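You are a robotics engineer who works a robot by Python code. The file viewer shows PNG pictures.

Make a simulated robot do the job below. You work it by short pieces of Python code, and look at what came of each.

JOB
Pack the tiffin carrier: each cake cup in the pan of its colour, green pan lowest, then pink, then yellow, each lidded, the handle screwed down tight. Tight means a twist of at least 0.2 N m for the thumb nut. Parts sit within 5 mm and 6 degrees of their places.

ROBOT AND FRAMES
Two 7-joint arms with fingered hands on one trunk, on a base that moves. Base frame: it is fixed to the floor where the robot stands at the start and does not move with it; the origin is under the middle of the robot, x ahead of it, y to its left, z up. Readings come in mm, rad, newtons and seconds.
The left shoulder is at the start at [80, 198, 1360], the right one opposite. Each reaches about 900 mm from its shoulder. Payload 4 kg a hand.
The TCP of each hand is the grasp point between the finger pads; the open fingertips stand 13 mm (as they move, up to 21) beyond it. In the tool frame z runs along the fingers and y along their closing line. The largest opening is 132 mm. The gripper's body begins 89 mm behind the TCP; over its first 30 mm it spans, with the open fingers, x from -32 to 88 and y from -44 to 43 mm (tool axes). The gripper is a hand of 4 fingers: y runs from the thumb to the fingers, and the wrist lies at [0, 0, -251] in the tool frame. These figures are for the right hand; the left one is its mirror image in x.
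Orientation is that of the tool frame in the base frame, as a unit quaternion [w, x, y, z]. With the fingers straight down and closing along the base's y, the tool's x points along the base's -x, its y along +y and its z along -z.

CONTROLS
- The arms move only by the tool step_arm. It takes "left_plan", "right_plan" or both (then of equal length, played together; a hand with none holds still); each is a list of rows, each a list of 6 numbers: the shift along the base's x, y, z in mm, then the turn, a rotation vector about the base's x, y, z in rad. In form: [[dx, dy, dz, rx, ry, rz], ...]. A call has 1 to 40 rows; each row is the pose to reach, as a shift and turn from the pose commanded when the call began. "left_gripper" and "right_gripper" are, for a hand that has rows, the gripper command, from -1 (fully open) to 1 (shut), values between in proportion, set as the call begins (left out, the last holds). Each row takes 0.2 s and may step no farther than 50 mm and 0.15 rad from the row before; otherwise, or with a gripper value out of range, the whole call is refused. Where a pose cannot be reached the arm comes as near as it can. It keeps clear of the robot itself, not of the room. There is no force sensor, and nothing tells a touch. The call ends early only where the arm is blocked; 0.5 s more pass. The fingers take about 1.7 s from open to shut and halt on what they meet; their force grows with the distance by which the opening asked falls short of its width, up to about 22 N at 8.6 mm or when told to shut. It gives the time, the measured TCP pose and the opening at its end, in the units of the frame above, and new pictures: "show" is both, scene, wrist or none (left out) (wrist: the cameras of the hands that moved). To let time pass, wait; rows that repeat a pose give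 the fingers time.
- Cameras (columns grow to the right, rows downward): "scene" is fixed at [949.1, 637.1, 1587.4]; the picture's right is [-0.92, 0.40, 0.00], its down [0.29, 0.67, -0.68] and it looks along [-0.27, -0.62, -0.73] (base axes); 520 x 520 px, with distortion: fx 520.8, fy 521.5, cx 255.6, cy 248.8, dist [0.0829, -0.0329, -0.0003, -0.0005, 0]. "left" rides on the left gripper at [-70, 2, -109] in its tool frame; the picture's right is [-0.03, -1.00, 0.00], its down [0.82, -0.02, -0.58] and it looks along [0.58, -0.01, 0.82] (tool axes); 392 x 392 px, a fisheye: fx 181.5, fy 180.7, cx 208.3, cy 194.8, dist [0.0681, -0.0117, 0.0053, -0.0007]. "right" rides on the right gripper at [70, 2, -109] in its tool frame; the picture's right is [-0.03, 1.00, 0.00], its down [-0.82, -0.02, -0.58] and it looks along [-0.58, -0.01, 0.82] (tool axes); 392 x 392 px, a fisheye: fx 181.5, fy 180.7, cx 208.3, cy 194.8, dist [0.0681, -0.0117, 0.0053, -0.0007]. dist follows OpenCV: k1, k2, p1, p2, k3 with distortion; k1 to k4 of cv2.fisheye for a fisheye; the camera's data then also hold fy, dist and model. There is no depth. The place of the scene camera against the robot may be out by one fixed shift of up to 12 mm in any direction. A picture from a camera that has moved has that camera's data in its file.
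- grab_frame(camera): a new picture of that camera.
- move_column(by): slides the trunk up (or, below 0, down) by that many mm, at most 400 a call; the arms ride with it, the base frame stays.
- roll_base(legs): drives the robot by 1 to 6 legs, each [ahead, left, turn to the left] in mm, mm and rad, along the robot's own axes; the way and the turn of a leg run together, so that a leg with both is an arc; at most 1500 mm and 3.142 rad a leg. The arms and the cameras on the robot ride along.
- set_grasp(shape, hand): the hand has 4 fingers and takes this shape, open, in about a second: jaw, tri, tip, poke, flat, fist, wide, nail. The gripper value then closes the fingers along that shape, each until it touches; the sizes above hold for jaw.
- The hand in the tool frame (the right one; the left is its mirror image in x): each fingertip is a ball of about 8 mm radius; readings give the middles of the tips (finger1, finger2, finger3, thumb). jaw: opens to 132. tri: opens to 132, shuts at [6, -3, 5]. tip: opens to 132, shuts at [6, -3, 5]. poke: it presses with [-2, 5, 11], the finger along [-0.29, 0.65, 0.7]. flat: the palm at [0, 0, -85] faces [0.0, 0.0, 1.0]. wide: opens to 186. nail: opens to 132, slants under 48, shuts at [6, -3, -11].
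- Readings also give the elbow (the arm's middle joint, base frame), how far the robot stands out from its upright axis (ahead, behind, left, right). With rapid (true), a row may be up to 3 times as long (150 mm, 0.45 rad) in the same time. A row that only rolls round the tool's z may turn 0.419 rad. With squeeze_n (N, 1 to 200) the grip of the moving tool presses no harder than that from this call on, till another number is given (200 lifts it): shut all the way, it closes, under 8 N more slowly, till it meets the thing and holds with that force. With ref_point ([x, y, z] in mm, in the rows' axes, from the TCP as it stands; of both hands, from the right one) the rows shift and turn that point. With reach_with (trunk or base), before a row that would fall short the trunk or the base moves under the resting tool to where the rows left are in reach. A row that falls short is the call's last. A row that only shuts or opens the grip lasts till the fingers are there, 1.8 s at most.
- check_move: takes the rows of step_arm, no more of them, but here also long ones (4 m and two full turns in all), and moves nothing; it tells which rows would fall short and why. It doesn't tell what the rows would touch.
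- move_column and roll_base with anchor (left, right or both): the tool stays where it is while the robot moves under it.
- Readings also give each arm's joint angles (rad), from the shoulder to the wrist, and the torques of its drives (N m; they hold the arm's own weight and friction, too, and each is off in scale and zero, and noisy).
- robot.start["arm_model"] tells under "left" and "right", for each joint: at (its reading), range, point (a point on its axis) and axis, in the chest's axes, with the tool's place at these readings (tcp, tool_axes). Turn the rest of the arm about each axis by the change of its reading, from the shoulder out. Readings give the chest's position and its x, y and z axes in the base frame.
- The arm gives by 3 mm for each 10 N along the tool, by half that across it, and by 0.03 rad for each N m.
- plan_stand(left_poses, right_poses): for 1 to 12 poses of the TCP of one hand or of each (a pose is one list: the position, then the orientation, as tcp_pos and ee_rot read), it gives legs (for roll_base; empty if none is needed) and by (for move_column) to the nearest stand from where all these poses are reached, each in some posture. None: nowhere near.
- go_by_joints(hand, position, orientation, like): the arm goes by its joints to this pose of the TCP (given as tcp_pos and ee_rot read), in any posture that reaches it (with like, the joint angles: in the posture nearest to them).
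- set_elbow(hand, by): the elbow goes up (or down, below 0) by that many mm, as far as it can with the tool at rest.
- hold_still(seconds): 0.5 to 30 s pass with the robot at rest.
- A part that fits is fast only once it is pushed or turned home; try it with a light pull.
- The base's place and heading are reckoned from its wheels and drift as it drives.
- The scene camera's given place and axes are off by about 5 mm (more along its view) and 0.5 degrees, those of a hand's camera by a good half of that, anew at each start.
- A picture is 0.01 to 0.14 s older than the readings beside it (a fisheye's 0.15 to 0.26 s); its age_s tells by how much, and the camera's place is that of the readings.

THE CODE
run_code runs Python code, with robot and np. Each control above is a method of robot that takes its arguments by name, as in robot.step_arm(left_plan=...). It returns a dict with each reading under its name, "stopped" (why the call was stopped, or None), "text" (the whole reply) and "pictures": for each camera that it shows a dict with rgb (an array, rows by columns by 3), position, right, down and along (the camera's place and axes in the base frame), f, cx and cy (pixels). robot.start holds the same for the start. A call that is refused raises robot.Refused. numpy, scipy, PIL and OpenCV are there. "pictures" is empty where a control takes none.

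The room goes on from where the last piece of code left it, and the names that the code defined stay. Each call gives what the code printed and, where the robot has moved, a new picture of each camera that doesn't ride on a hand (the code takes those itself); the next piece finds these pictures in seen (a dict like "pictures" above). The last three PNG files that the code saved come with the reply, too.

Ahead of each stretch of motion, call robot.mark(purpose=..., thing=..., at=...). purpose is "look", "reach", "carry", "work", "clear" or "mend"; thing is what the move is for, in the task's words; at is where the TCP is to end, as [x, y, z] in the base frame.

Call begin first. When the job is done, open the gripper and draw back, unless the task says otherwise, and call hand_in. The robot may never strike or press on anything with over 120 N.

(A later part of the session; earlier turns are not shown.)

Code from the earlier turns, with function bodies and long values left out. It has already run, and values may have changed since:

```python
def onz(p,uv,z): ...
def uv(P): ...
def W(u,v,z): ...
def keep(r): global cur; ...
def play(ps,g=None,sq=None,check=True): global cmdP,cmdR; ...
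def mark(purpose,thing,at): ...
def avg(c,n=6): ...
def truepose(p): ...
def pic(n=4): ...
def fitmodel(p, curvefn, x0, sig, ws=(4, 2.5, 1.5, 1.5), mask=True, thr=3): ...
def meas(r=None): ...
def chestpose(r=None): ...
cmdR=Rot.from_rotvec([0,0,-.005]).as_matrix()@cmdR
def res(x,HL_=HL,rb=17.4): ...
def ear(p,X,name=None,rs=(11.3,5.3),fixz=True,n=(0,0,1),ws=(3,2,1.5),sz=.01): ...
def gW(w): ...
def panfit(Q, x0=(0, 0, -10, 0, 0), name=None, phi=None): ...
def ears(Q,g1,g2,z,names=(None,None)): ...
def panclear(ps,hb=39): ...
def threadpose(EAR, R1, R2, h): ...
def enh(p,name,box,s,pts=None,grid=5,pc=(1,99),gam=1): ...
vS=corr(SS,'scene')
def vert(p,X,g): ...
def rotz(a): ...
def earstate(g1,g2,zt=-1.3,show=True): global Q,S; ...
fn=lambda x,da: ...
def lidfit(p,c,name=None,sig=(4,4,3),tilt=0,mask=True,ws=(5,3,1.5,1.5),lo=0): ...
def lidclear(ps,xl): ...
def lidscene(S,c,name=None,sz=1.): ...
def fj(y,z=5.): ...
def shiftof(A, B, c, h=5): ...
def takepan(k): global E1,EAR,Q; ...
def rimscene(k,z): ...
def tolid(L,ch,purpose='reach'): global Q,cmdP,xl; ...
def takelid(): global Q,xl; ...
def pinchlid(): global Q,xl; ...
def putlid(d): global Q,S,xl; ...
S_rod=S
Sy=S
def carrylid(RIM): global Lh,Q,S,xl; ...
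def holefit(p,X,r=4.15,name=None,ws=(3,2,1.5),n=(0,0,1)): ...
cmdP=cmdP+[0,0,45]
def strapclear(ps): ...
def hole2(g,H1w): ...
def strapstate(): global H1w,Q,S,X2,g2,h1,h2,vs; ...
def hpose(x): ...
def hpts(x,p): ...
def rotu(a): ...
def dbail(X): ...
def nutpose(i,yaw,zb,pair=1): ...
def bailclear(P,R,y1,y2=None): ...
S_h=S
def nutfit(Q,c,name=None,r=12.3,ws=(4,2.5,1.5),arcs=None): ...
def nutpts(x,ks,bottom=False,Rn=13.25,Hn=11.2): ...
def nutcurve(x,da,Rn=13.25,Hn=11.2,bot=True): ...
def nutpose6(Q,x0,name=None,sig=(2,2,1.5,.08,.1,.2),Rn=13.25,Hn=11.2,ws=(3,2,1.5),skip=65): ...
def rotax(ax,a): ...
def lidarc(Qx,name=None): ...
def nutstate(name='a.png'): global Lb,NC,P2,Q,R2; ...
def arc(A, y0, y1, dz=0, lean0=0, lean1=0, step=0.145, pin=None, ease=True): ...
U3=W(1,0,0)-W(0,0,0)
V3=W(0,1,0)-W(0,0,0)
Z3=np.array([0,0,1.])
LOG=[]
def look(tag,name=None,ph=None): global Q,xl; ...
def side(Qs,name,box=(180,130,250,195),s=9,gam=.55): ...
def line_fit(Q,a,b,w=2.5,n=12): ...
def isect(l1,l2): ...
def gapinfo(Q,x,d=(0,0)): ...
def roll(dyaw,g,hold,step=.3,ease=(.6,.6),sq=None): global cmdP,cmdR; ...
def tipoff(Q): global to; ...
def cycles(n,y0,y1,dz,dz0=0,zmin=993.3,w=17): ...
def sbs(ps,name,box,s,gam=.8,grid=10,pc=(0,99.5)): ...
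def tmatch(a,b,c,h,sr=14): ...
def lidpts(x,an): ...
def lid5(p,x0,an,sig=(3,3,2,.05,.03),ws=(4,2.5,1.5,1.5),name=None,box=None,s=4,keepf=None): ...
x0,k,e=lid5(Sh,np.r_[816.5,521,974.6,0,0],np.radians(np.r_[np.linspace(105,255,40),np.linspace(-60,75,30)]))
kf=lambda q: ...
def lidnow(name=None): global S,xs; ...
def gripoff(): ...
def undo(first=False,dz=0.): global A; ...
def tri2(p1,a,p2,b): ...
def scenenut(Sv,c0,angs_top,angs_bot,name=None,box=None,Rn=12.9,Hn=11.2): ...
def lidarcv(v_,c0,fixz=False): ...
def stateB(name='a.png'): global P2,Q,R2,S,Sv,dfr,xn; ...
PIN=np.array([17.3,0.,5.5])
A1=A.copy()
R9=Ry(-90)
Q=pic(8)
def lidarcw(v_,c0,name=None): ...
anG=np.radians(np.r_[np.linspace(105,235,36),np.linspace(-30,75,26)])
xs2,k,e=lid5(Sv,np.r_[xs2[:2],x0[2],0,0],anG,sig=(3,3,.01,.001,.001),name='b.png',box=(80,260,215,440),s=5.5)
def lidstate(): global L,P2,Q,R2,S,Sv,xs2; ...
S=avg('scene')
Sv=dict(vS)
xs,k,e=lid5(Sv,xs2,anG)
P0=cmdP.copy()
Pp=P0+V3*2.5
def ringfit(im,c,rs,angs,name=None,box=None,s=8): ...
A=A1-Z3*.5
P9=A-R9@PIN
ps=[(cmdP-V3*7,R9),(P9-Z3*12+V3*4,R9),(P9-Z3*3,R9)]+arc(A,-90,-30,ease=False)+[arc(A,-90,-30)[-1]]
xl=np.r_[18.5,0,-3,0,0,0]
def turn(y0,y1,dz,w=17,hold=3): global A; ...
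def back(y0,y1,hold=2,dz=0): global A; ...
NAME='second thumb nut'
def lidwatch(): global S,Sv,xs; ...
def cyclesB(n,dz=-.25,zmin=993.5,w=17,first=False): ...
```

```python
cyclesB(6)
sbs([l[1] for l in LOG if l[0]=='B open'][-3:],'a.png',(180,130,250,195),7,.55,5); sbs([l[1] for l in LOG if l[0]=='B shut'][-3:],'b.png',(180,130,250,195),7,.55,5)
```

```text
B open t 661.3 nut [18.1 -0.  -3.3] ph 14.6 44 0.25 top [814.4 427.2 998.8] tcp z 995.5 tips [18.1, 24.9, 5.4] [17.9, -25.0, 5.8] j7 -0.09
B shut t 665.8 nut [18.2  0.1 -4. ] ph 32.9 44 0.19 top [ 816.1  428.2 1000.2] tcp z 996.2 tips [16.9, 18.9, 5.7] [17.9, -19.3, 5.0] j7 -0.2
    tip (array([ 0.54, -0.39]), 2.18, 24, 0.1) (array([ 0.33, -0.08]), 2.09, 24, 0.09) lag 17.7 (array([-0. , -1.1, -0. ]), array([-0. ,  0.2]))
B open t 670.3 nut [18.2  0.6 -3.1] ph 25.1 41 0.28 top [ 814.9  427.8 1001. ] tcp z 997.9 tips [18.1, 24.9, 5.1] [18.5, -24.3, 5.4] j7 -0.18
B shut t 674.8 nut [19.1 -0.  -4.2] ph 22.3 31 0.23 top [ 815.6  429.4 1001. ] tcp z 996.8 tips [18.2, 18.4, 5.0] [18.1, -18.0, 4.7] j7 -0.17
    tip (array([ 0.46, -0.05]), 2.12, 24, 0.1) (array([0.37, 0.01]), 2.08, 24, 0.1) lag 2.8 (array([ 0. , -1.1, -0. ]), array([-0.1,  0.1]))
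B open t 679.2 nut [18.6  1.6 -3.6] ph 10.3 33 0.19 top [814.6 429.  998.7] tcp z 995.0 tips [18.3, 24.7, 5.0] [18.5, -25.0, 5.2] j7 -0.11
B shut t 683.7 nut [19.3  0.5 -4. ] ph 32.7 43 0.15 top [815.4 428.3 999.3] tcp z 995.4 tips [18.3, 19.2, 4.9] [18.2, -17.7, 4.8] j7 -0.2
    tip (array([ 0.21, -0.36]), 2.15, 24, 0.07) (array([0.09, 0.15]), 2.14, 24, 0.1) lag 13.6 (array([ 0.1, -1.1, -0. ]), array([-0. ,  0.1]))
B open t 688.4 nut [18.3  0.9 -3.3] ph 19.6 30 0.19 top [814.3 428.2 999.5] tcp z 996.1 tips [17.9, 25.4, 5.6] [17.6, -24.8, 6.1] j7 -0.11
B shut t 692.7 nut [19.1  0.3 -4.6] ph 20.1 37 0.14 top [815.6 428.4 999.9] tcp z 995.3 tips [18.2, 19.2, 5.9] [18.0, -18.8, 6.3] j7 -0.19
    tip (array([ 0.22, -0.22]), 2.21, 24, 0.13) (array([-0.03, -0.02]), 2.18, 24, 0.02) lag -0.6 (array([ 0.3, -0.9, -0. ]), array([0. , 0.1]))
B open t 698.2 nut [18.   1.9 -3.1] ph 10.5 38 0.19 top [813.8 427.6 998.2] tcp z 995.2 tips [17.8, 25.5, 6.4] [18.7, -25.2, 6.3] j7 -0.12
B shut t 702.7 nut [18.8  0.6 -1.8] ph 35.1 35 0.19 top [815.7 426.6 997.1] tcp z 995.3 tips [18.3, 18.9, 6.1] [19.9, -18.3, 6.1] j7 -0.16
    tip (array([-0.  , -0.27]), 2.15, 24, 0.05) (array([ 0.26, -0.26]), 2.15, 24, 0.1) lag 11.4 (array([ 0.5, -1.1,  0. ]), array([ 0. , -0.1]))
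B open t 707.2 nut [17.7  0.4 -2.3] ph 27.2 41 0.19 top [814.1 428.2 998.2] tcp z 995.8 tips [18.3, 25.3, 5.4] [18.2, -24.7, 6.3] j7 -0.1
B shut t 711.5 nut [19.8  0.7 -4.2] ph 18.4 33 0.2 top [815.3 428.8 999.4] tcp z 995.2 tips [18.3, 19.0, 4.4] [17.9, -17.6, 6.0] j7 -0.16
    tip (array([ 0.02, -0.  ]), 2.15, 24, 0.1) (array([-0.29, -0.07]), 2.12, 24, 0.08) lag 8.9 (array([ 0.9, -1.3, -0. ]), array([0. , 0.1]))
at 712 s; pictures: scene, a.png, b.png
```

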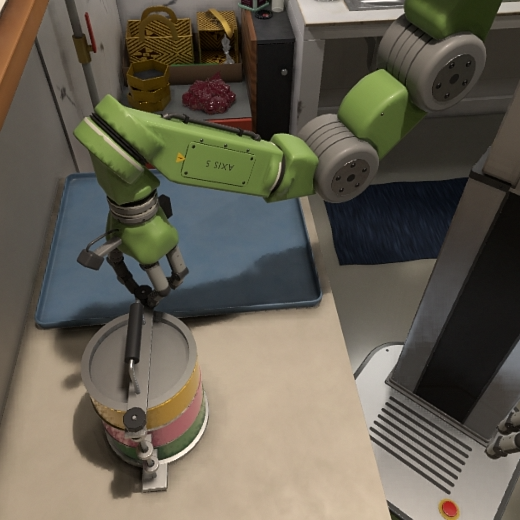

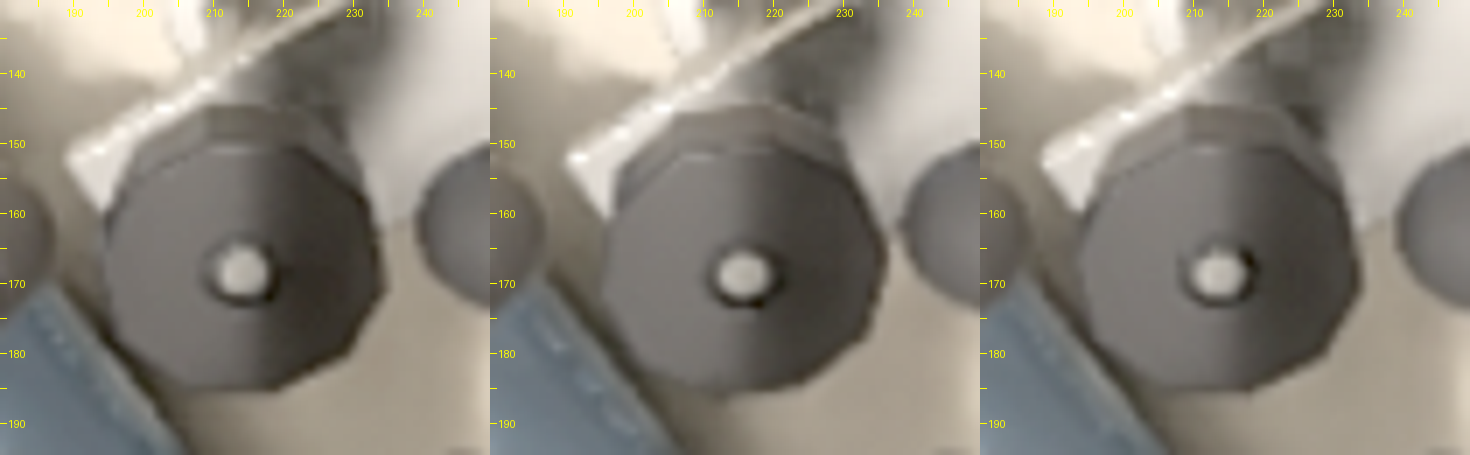

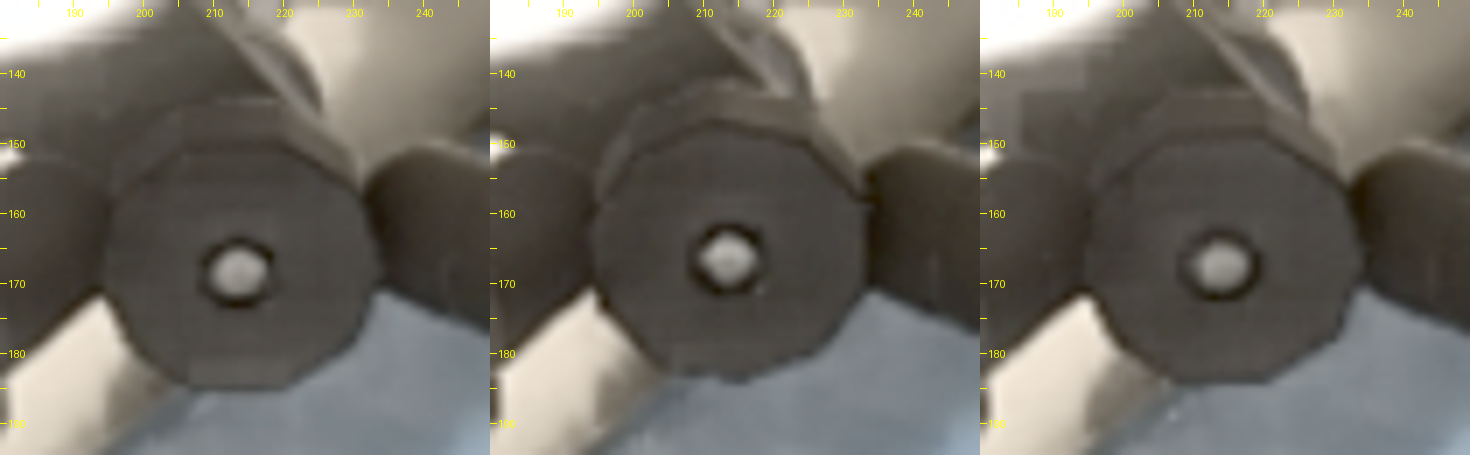

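```python
print(A[2])
back(-132,-30,dz=2.6); look('B open')
cyclesB(4,dz=0,first=True)
sbs([l[1] for l in LOG if l[0]=='B open'][-3:],'a.png',(180,130,250,195),7,.55,5); sbs([l[1] for l in LOG if l[0]=='B shut'][-3:],'b.png',(180,130,250,195),7,.55,5)
```

```text
993.9500000000003
B open t 715.9 nut [18.6  0.5 -1.8] ph 5.5 39 0.2 top [815.5 426.6 999.2] tcp z 997.4 tips [18.4, 26.2, 4.6] [18.1, -24.5, 5.2] j7 -0.12
B shut t 720.4 nut [19.9  0.7 -0.9] ph 28.0 39 0.17 top [ 816.1  428.8 1000.4] tcp z 999.6 tips [18.3, 19.0, 5.6] [18.2, -18.4, 5.1] j7 -0.15
    tip (array([-0.08, -0.27]), 2.18, 24, 0.1) (array([-0.33,  0.02]), 2.16, 24, 0.1) lag 13.6 (array([ 0.9, -1.3, -0. ]), array([0. , 0.1]))
B open t 724.8 nut [20.5 -0.3 -0.4] ph 20.6 24 0.25 top [811.1 427.5 997.8] tcp z 997.3 tips [17.8, 24.6, 5.6] [18.6, -25.3, 4.5] j7 -0.14
B shut t 729.5 nut [19.9  0.  -1.9] ph 16.0 37 0.12 top [816.3 428.4 999.5] tcp z 997.6 tips [18.3, 18.9, 5.8] [17.8, -19.1, 5.3] j7 -0.17
    tip (array([-1.77, -0.07]), 2.19, 11, 0.21) (array([-0.48, -0.08]), 2.13, 24, 0.05) lag 4.6 (array([ 0.9, -1.4, -0. ]), array([0.1, 0.1]))
B open t 734.0 nut [18.7 -0.4 -2.3] ph 7.7 29 0.16 top [814.  428.8 999.2] tcp z 996.8 tips [17.9, 25.7, 6.7] [17.7, -25.2, 5.4] j7 -0.17
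B shut t 738.7 nut [19.2  0.1 -1.4] ph 33.6 40 0.15 top [815.4 429.2 998.5] tcp z 997.2 tips [17.5, 17.8, 5.0] [18.5, -17.8, 4.8] j7 -0.19
    tip (array([-0.74,  0.09]), 2.13, 24, 0.19) (array([-0.63, -0.24]), 2.19, 23, 0.12) lag 10.1 (array([ 0.9, -1.3, -0. ]), array([0.1, 0.1]))
B open t 743.1 nut [18.5  1.1  0.2] ph 23.7 36 0.2 top [813.8 427.5 996.3] tcp z 996.5 tips [18.6, 24.9, 4.4] [18.5, -24.6, 4.7] j7 -0.12
B shut t 747.6 nut [19.6  0.5 -1.5] ph 2.4 35 0.16 top [816.6 428.6 999. ] tcp z 997.5 tips [17.8, 19.1, 4.8] [18.5, -18.1, 5.4] j7 -0.12
    tip (array([-0.79, -0.11]), 2.14, 24, 0.1) (array([-0.78, -0.24]), 2.14, 24, 0.11) lag 21.3 (array([ 0.9, -1.3, -0. ]), array([0.2, 0.2]))
at 748 s; pictures: scene, a.png, b.png
```

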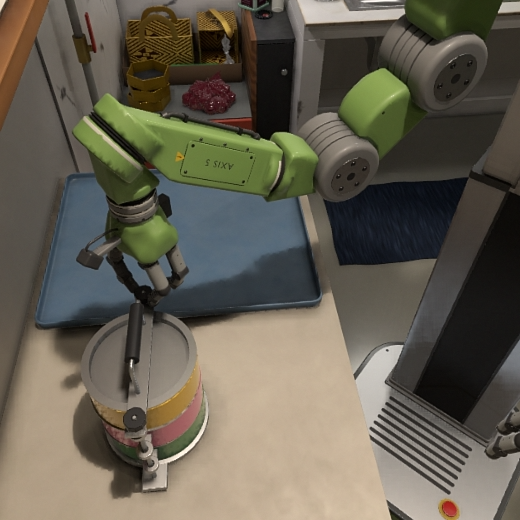

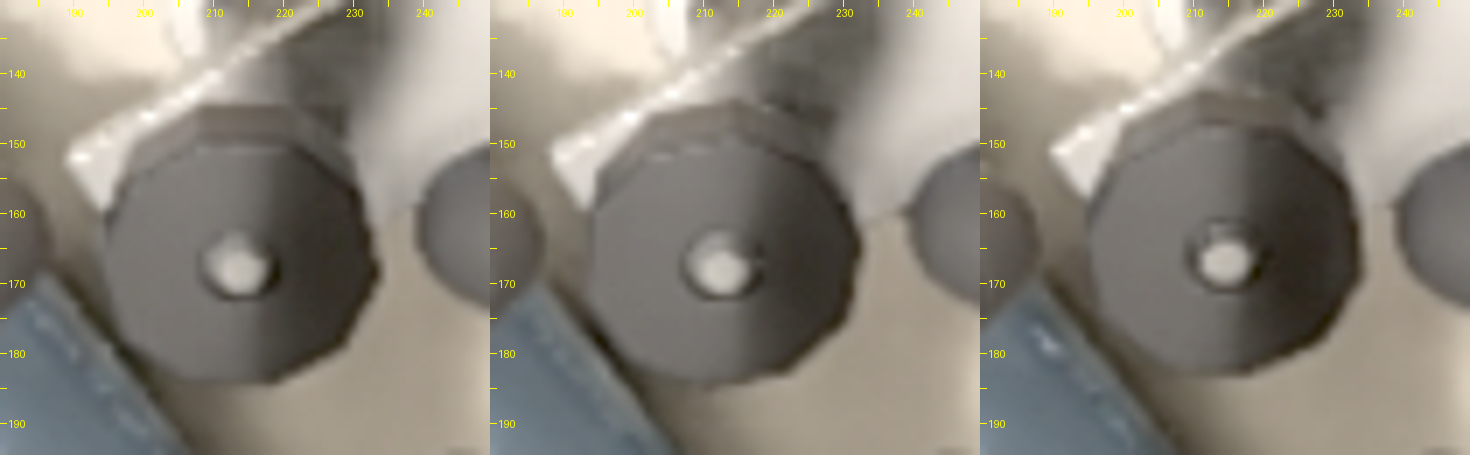

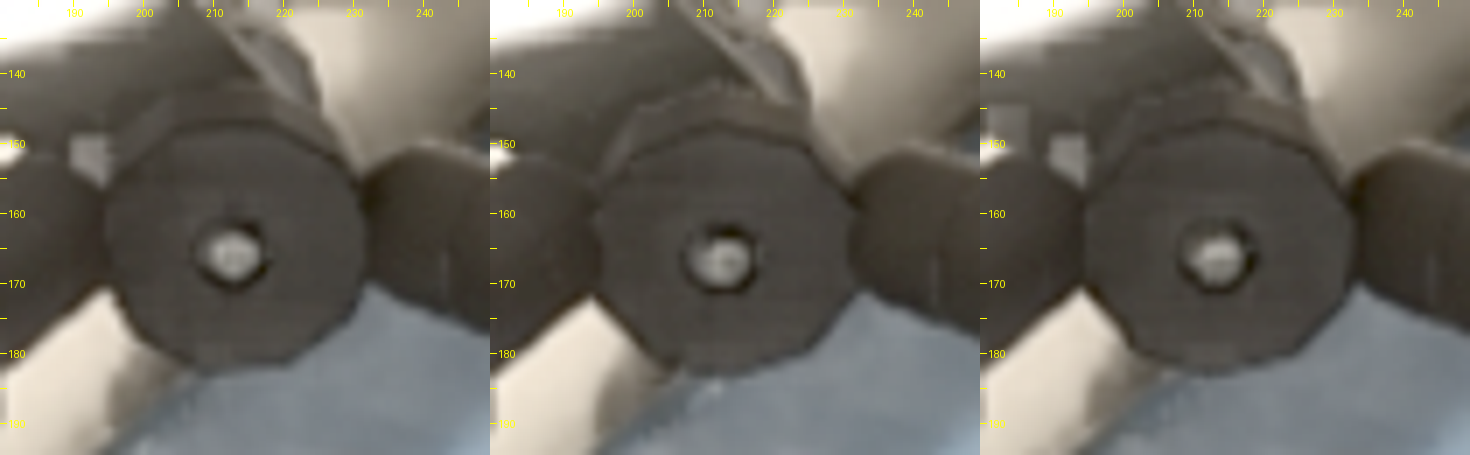

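```python
cyclesB(1,dz=0); print(cur['right_fingertips'],cur['right_joint torques'])
if cur['right_joint torques'][6]<-.05:
    cyclesB(1,dz=0); print(cur['right_fingertips'],cur['right_joint torques'])
sbs([l[1] for l in LOG[-4:]],'a.png',(180,130,250,195),5.5,.55,5); sbs([S_h,S],'b.png',(90,280,215,500),5.5)
```

```text
B open t 752.0 nut [18.1  0.1  0.9] ph 31.9 37 0.2 top [814.8 425.  995.9] tcp z 996.8 tips [17.7, 25.1, 6.2] [18.6, -25.3, 6.1] j7 -0.14
B shut t 756.3 nut [18.7  0.3 -0.6] ph 24.2 35 0.21 top [816.9 428.8 998.7] tcp z 998.1 tips [17.4, 19.2, 4.7] [18.7, -17.8, 5.9] j7 -0.1
    tip (array([-0.53,  0.04]), 2.11, 24, 0.18) (array([-0.88, -0.11]), 2.14, 24, 0.08) lag 7.7 (array([ 0.9, -1.3, -0.1]), array([0.2, 0.2]))
[[17.4, 19.2, 4.7], [-17.9, 13.0, 2.5], [-18.7, -11.9, 2.2], [18.7, -17.8, 5.9]] [-0.46, 12.07, 14.35, 6.48, 0.19, -0.06, -0.1]
B open t 760.6 nut [17.7 -0.3  1.8] ph 10.7 30 0.27 top [814.4 426.8 995.7] tcp z 997.5 tips [18.3, 24.9, 4.9] [18.2, -24.7, 5.2] j7 -0.18
B shut t 765.1 nut [20.1  0.2 -0.2] ph 30.4 40 0.18 top [816.9 428.6 998.2] tcp z 998.0 tips [17.5, 18.6, 4.7] [18.0, -18.6, 5.1] j7 -0.05
    tip (array([-0.46,  0.26]), 2.12, 24, 0.26) (array([-1.05, -0.09]), 2.26, 24, 0.1) lag 16.2 (array([ 0.9, -1.3, -0.1]), array([0.2, 0.2]))
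[[17.5, 18.6, 4.7], [-17.8, 7.8, 3.2], [-18.7, -8.8, 1.7], [18.0, -18.6, 5.1]] [0.38, 12.08, 15.45, 6.45, -0.05, -0.1, -0.05]
at 765 s; pictures: scene, a.png, b.png
```

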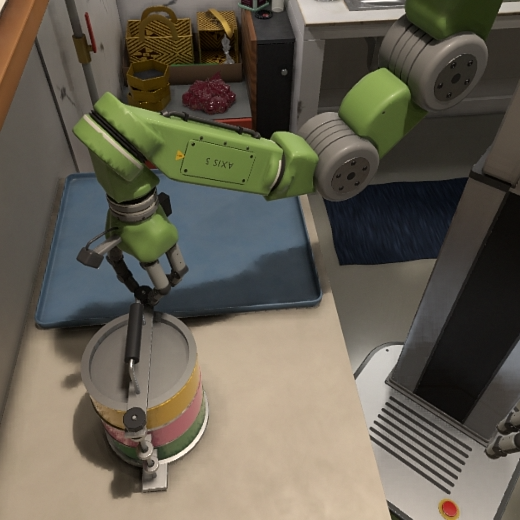

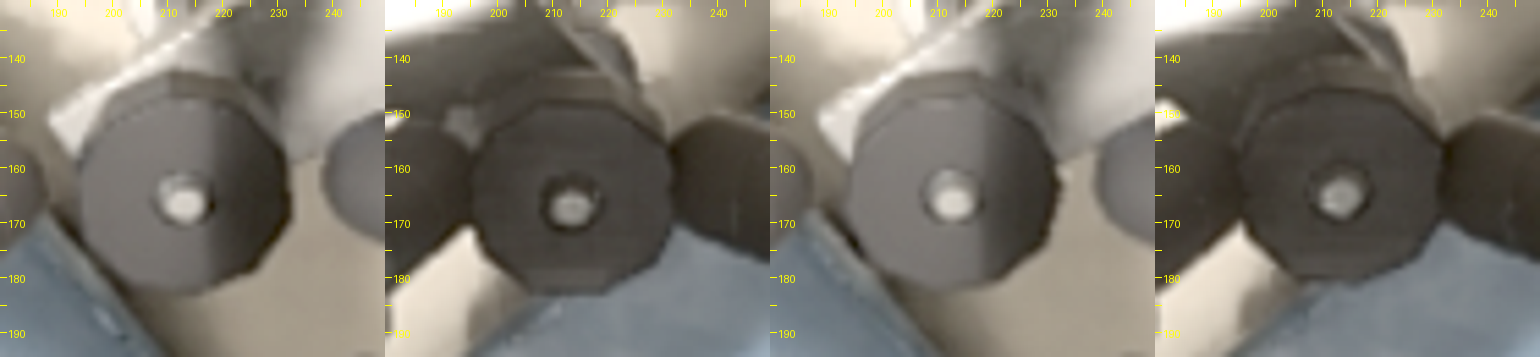

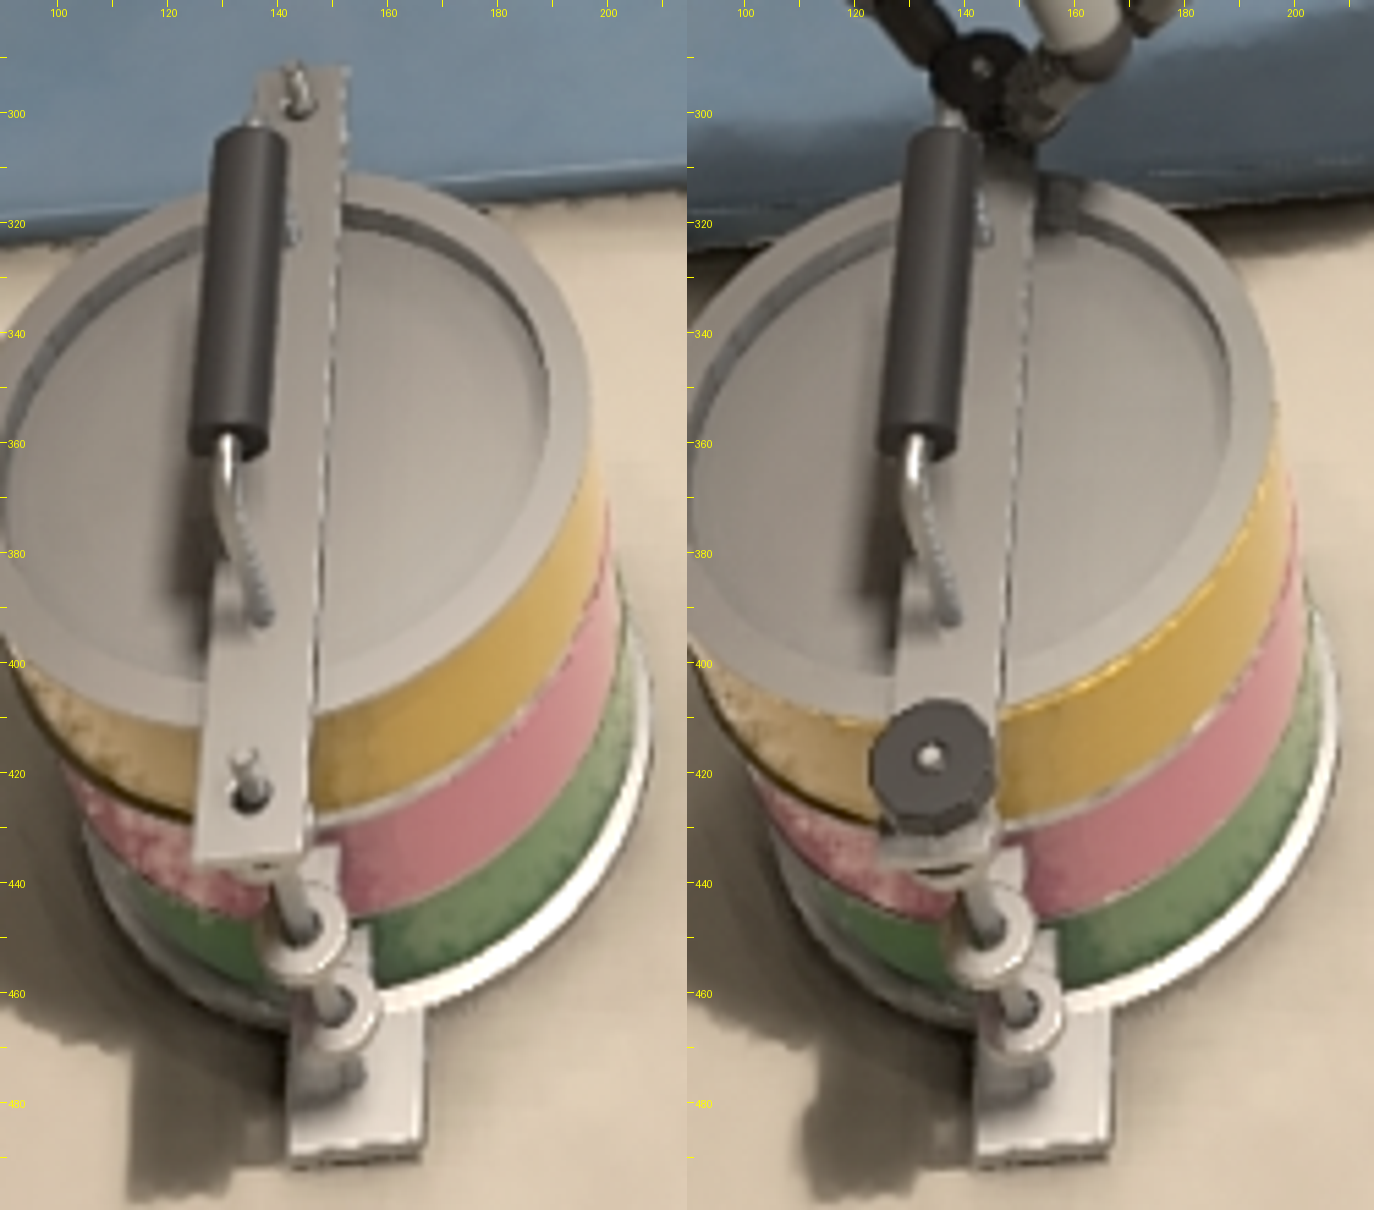

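```python
r=robot.grab_frame(camera='right'); print([k for k in r.keys()]); print(r['text'][:600])
J=[l[3]['right_joint torques'][6] for l in LOG if l[0] in('B shut',)]; print(np.round(J,2), np.mean(J[:-2]).round(3), np.std(J[:-2]).round(3))
cyclesB(1,dz=0); print(cur['right_fingertips'],cur['right_joint torques'],cur['right_joint angles'])
sbs([l[1] for l in LOG[-4:]],'a.png',(180,130,250,195),5.5,.55,5)
```

```text
['stopped', 'text', 'taken', 'pictures']
taken
[-0.21 -0.21 -0.1  -0.13 -0.13 -0.2  -0.17 -0.2  -0.19 -0.16 -0.16 -0.15 -0.17 -0.19 -0.12 -0.1  -0.05] -0.166 0.033
B open t 769.8 nut [18.3 -0.3  0.5] ph 18.7 39 0.22 top [812.7 427.3 996.1] tcp z 996.6 tips [17.3, 24.3, 4.4] [18.0, -26.3, 4.7] j7 -0.1
B shut t 774.3 nut [18.8 -0.1 -0.2] ph 3.6 33 0.14 top [816.4 429.1 998.5] tcp z 998.2 tips [18.2, 17.6, 5.7] [19.4, -19.0, 5.2] j7 -0.13
    tip (array([-0.79,  0.11]), 2.14, 24, 0.19) (array([-0.85, -0.11]), 2.2, 24, 0.11) lag 15.1 (array([ 0.9, -1.3, -0.1]), array([0.2, 0.1]))
[[18.2, 17.6, 5.7], [-17.9, 12.0, 3.5], [-18.1, -10.7, 2.8], [19.4, -19.0, 5.2]] [0.72, 11.67, 15.29, 6.61, -0.19, -0.15, -0.13] [0.483, 0.115, 0.503, 1.45, 1.831, 2.882, 2.896]
at 774 s; pictures: scene, a.png
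```

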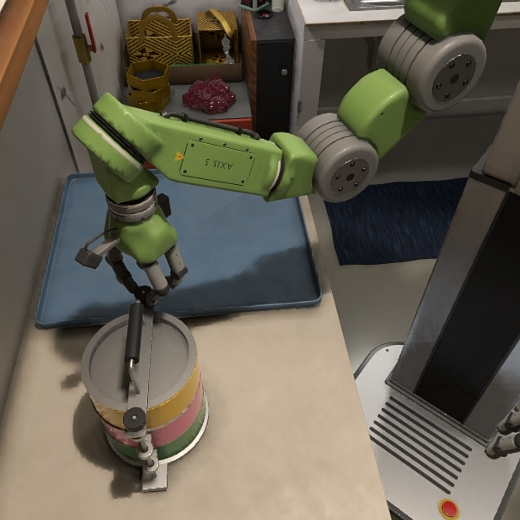

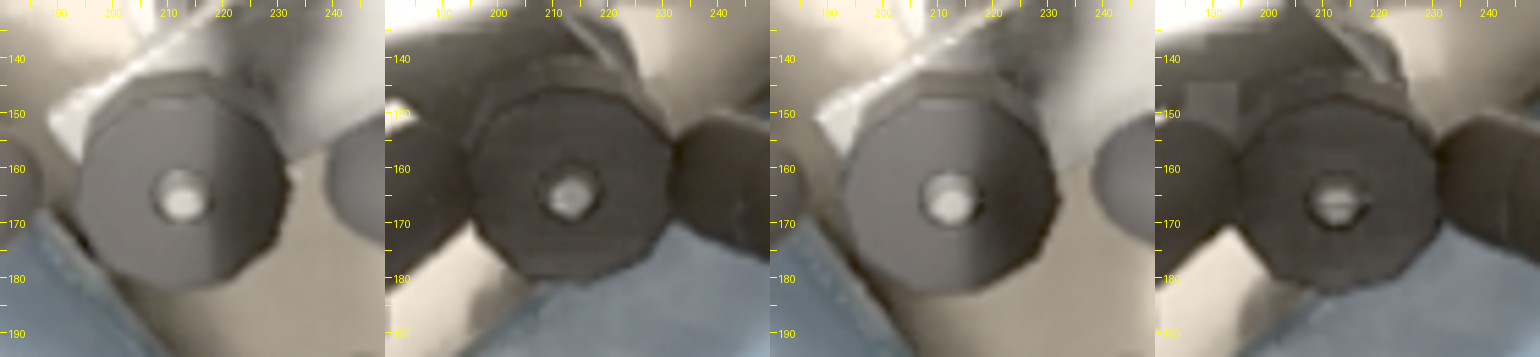

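```python
for i in range(2):
    cyclesB(1,dz=0); print(cur['right_fingertips'],cur['right_joint torques'])
    if cur['right_joint torques'][6]>-.04 or abs(np.degrees(xs[3]))>.5: break
sbs([l[1] for l in LOG[-4:]],'a.png',(180,130,250,195),5.5,.55,5); sbs([S_h,S],'b.png',(90,280,215,500),5.5)
```

```text
B open t 778.7 nut [17.6  0.1  0.8] ph 32.4 40 0.12 top [815.4 428.2 995.6] tcp z 996.4 tips [18.6, 24.9, 6.0] [19.5, -25.3, 5.9] j7 -0.19
B shut t 783.2 nut [19.5  0.6  0.2] ph 34.5 38 0.17 top [815.9 429.2 999.2] tcp z 999.4 tips [17.7, 19.1, 6.4] [17.9, -18.2, 6.3] j7 -0.01
    tip (array([-0.65, -0.08]), 2.13, 24, 0.16) (array([-0.88,  0.02]), 2.18, 24, 0.09) lag -2.2 (array([ 0.9, -1.3, -0. ]), array([0.3, 0.2]))
[[17.7, 19.1, 6.4], [-17.7, 10.1, 1.4], [-17.7, -9.6, 1.7], [17.9, -18.2, 6.3]] [-0.11, 11.51, 15.12, 6.27, 0.1, 0.12, -0.01]
at 783 s; pictures: scene, a.png, b.png
```

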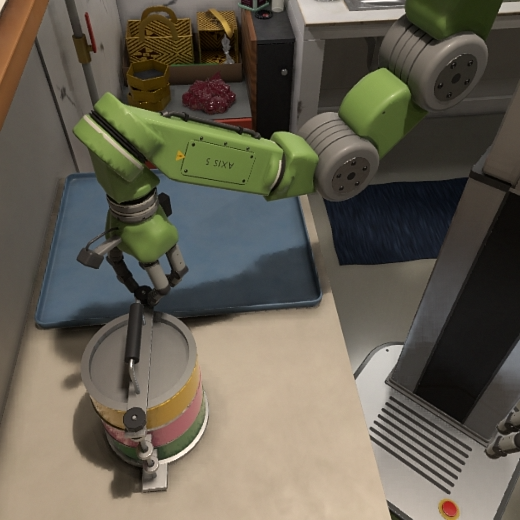

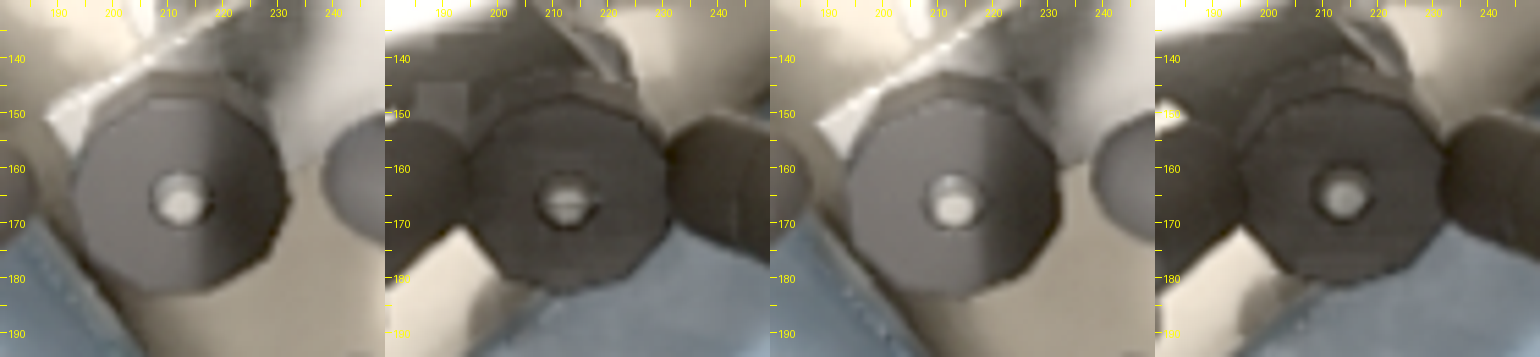

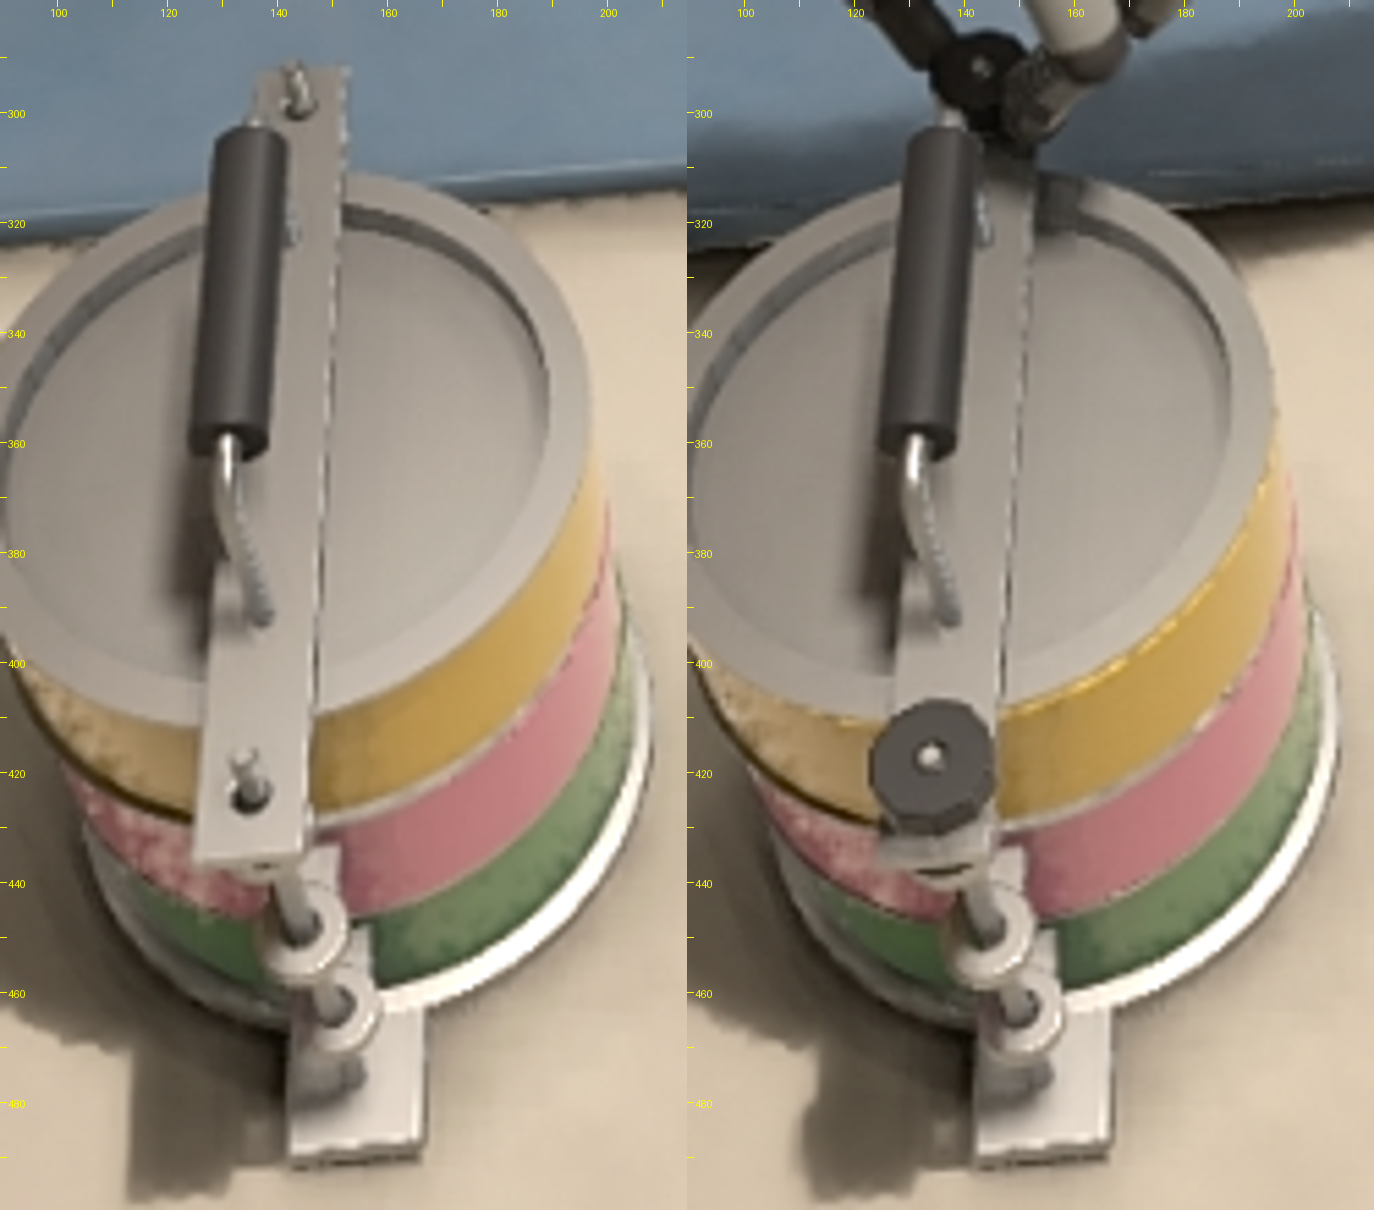

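```python
back(-132,-30); look('B open'); ph0=np.degrees(xl[5])
def steps(ys,w=15.5,first=True,stop=.14,base=-.166):
    global ph0
    for i in range(len(ys)-1):
        turn(ys[i],ys[i+1],0,w,hold=3 if (i==0 and first) else 0); look('seg')
        ph=np.degrees(xl[5]); print('    yaw',ys[i+1],'lag',round((ph0-ph+6)%36-6,1),'twist',round(cur['right_joint torques'][6]-base,2),cur['right_fingertips'],cur['right_joint torques'][:6],lidwatch()); ph0=ph
        if cur['right_joint torques'][6]>stop: return ys[i+1]
    return ys[-1]
yB=steps([-30,-55,-80])
sbs([l[1] for l in LOG[-3:]],'a.png',(180,130,250,195),7,.55,5)
```

```text
B open t 787.6 nut [17.8  1.3  1.6] ph 25.1 35 0.24 top [814.8 428.4 996.2] tcp z 997.8 tips [16.9, 25.9, 5.5] [17.5, -25.4, 5.4] j7 -0.08
seg t 790.5 nut [18.6 -0.2  1.6] ph 16.4 32 0.11 top [814.6 427.4 996.7] tcp z 998.3 tips [18.3, 19.0, 5.8] [18.5, -18.1, 4.8] j7 0.04
    yaw -55 lag 8.7 twist 0.21 [[18.3, 19.0, 5.8], [-18.0, 7.2, 1.8], [-17.9, -7.3, 1.7], [18.5, -18.1, 4.8]] [-0.14, 12.05, 15.91, 7.12, -0.03, 0.04] (array([ 0.9, -1.3, -0.1]), array([0.3, 0.2]))
seg t 791.9 nut [18.6 -0.1  2.1] ph 15.9 45 0.11 top [814.5 428.1 996.9] tcp z 999.0 tips [18.0, 18.2, 5.8] [18.5, -18.1, 4.8] j7 0.12
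    yaw -80 lag 0.4 twist 0.29 [[18.0, 18.2, 5.8], [-17.6, 5.8, 1.9], [-18.3, -6.8, 2.0], [18.5, -18.1, 4.8]] [-1.3, 13.15, 16.11, 7.26, 0.24, 0.29] (array([ 1. , -1.4, -0.1]), array([0.3, 0.2]))
at 792 s; pictures: scene, a.png
```

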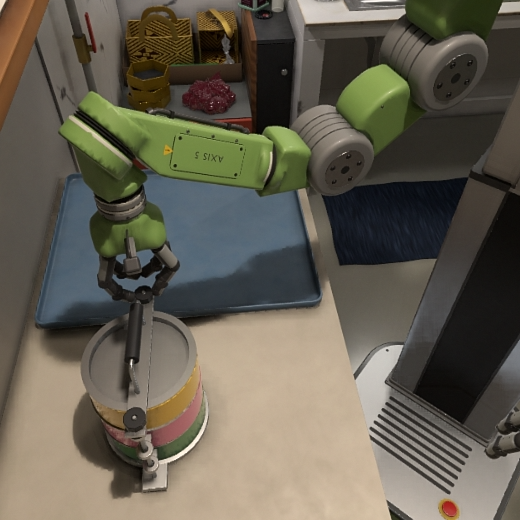

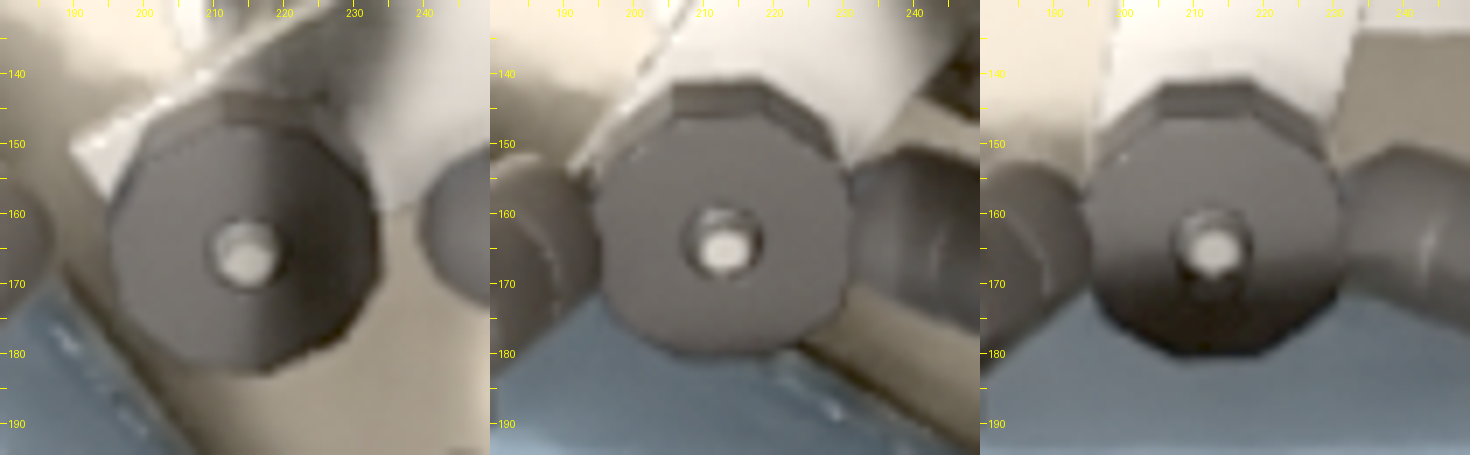

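```python
yB=steps([-80,-105],first=False)
sbs([l[1] for l in LOG[-3:]],'a.png',(180,130,250,195),7,.55,5); print(shiftof(S_rod,S,(143,489)))
```

```text
seg t 793.3 nut [18.9  0.2  2.5] ph 4.6 24 0.2 top [815.3 431.  996.4] tcp z 998.9 tips [18.0, 19.4, 6.4] [18.5, -18.1, 4.8] j7 0.0
    yaw -105 lag 11.3 twist 0.17 [[18.0, 19.4, 6.4], [-18.4, 6.3, 0.8], [-17.6, -6.9, 0.6], [18.5, -18.1, 4.8]] [0.94, 10.21, 14.59, 6.33, -0.68, -0.27] (array([ 1. , -1.4, -0.1]), array([0.2, 0.1]))
(array([0.02, 0.1 ]), 0.24)
at 793 s; pictures: scene, a.png
```

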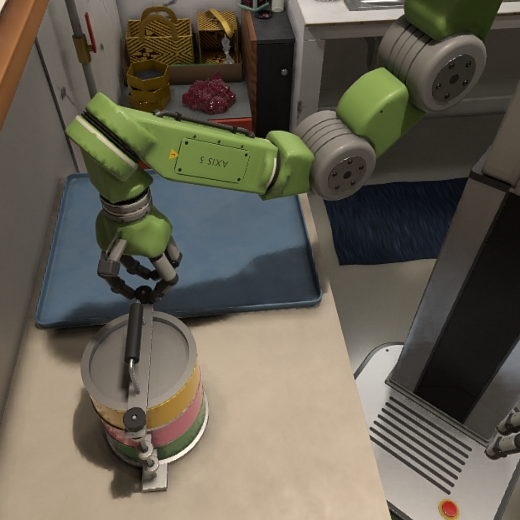

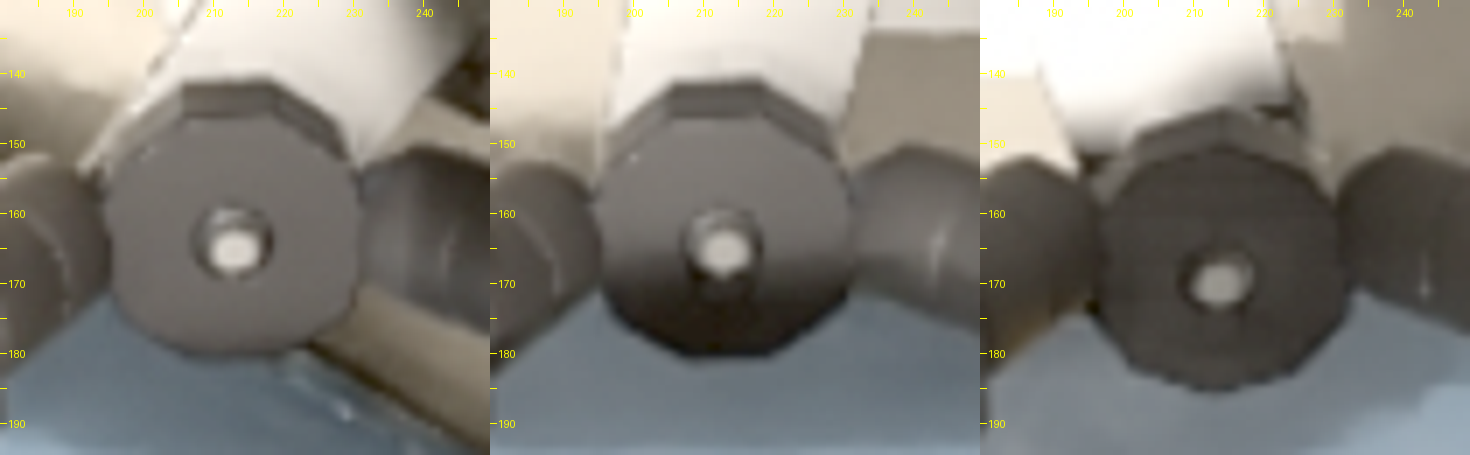

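```python
print([l for l in cur['text'].split('\n') if 'squeeze' in l.lower()])
back(-105,-60,dz=-1.2); look('B open'); ph0=np.degrees(xl[5]); tq0=np.array(cur['right_joint torques'])
play([(cmdP,cmdR)]*4,gW(15.5),200); look('B grip'); print(cur['right_fingertips'],cur['right_joint torques'])
ph0=np.degrees(xl[5])
yB=steps([-60,-75],first=False,base=-.15)
sbs([l[1] for l in LOG[-3:]],'a.png',(180,130,250,195),7,.55,5)
```

```text
[]
B open t 796.2 nut [20.   0.5  3.3] ph 11.3 27 0.17 top [814.1 430.3 993.6] tcp z 997.0 tips [18.0, 24.6, 5.1] [17.7, -25.5, 5.4] j7 -0.2
B grip t 798.1 nut [19.8  0.6  3.6] ph 11.2 27 0.16 top [814.  430.1 993.3] tcp z 996.9 tips [18.0, 18.9, 5.6] [18.5, -18.0, 4.9] j7 -0.25
[[18.0, 18.9, 5.6], [-17.9, 5.9, 0.6], [-18.0, -7.0, 1.6], [18.5, -18.0, 4.9]] [0.27, 12.21, 16.31, 6.72, -0.16, -0.16, -0.25]
seg t 799.2 nut [20.4  0.5  3.7] ph 33.8 29 0.18 top [814.1 429.  992.9] tcp z 996.7 tips [18.0, 18.9, 5.6] [18.2, -17.3, 5.3] j7 -0.03
    yaw -75 lag 13.4 twist 0.12 [[18.0, 18.9, 5.6], [-17.4, 9.4, 1.9], [-18.5, -8.9, 1.8], [18.2, -17.3, 5.3]] [-1.19, 12.81, 16.49, 7.0, 0.18, 0.11] (array([ 0.9, -1.3, -0.1]), array([0.3, 0.1]))
at 799 s; pictures: scene, a.png
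```

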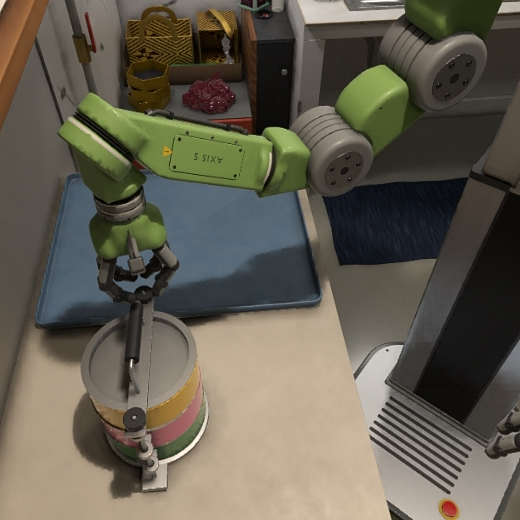

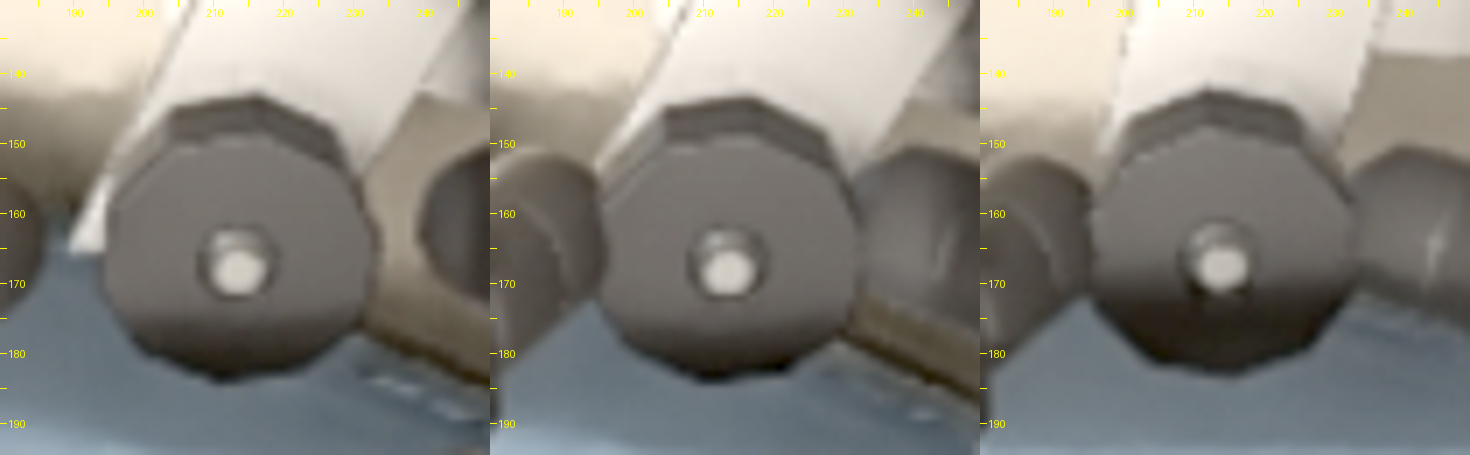

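```python
def look(tag,name=None,ph=None):
    global Q,xl
    Q=pic(6); best=None
    for x00 in (xl[:3],XDEF):
      for p_ in np.radians([0,9,18,27]):
        r=nutpose6(Q,np.r_[x00,0,0,p_],None,sig=(2,2,1.5,.005,.005,.2),ws=(2.5,1.5,1.2))
        if best is None or r[2]-r[1]*.006<best[2]-best[1]*.006: best=r
    x,k,e=best; xl=x; P2,R2=truepose(Q); LOG.append((tag,Q,x,dict(cur)))
    print(tag,'t',cur['time_s'],'nut',x[:3].round(1),'ph',np.degrees(x[5]).round(1)%36,k,e,'top',uv(P2+R2@x[:3])[0].round(1),'tcp z',P2[2].round(1),'j7',cur['right_joint torques'][6])
XDEF=np.array([18,0,0.5])
look('again'); ph0=np.degrees(xl[5])
yB=steps([-75,-83,-91,-99],first=False,base=-.15,stop=.3)
sbs([l[1] for l in LOG[-3:]],'a.png',(180,130,250,195),7,.55,5)
```

```text
again t 799.2 nut [17.2  0.5  1.7] ph 33.2 45 0.1 top [814.9 426.  994.9] tcp z 996.7 j7 -0.03
seg t 800.1 nut [17.3  0.5  1.6] ph 26.8 43 0.1 top [815.5 426.  995.7] tcp z 997.4 j7 0.01
    yaw -83 lag 6.4 twist 0.16 [[18.0, 18.9, 5.6], [-17.4, 9.4, 1.9], [-17.9, -7.4, 1.0], [17.9, -18.3, 5.9]] [-1.12, 13.14, 16.04, 6.74, 0.3, 0.08] (array([ 0.9, -1.3, -0.1]), array([0.3, 0.1]))
seg t 801.0 nut [17.1  0.5  1.7] ph 19.2 40 0.1 top [813.2 428.1 995.5] tcp z 997.2 j7 0.04
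    yaw -91 lag 7.6 twist 0.19 [[18.0, 18.9, 5.6], [-17.9, 6.6, 0.8], [-17.3, -7.1, 1.0], [18.1, -17.9, 5.2]] [-0.35, 12.53, 16.73, 7.0, 0.04, 0.1] (array([ 0.9, -1.3, -0.1]), array([0.2, 0.1]))
seg t 801.9 nut [15.5  0.4  1.3] ph 10.4 43 0.17 top [814.2 426.8 995.5] tcp z 996.8 j7 -0.01
    yaw -99 lag 8.8 twist 0.14 [[18.1, 19.2, 5.9], [-18.2, 10.2, 3.1], [-19.0, -10.7, 3.0], [18.9, -18.1, 5.8]] [1.98, 11.87, 15.23, 7.24, -0.82, -0.82] (array([ 1. , -1.4, -0.1]), array([0.3, 0.1]))
at 802 s; pictures: scene, a.png
```

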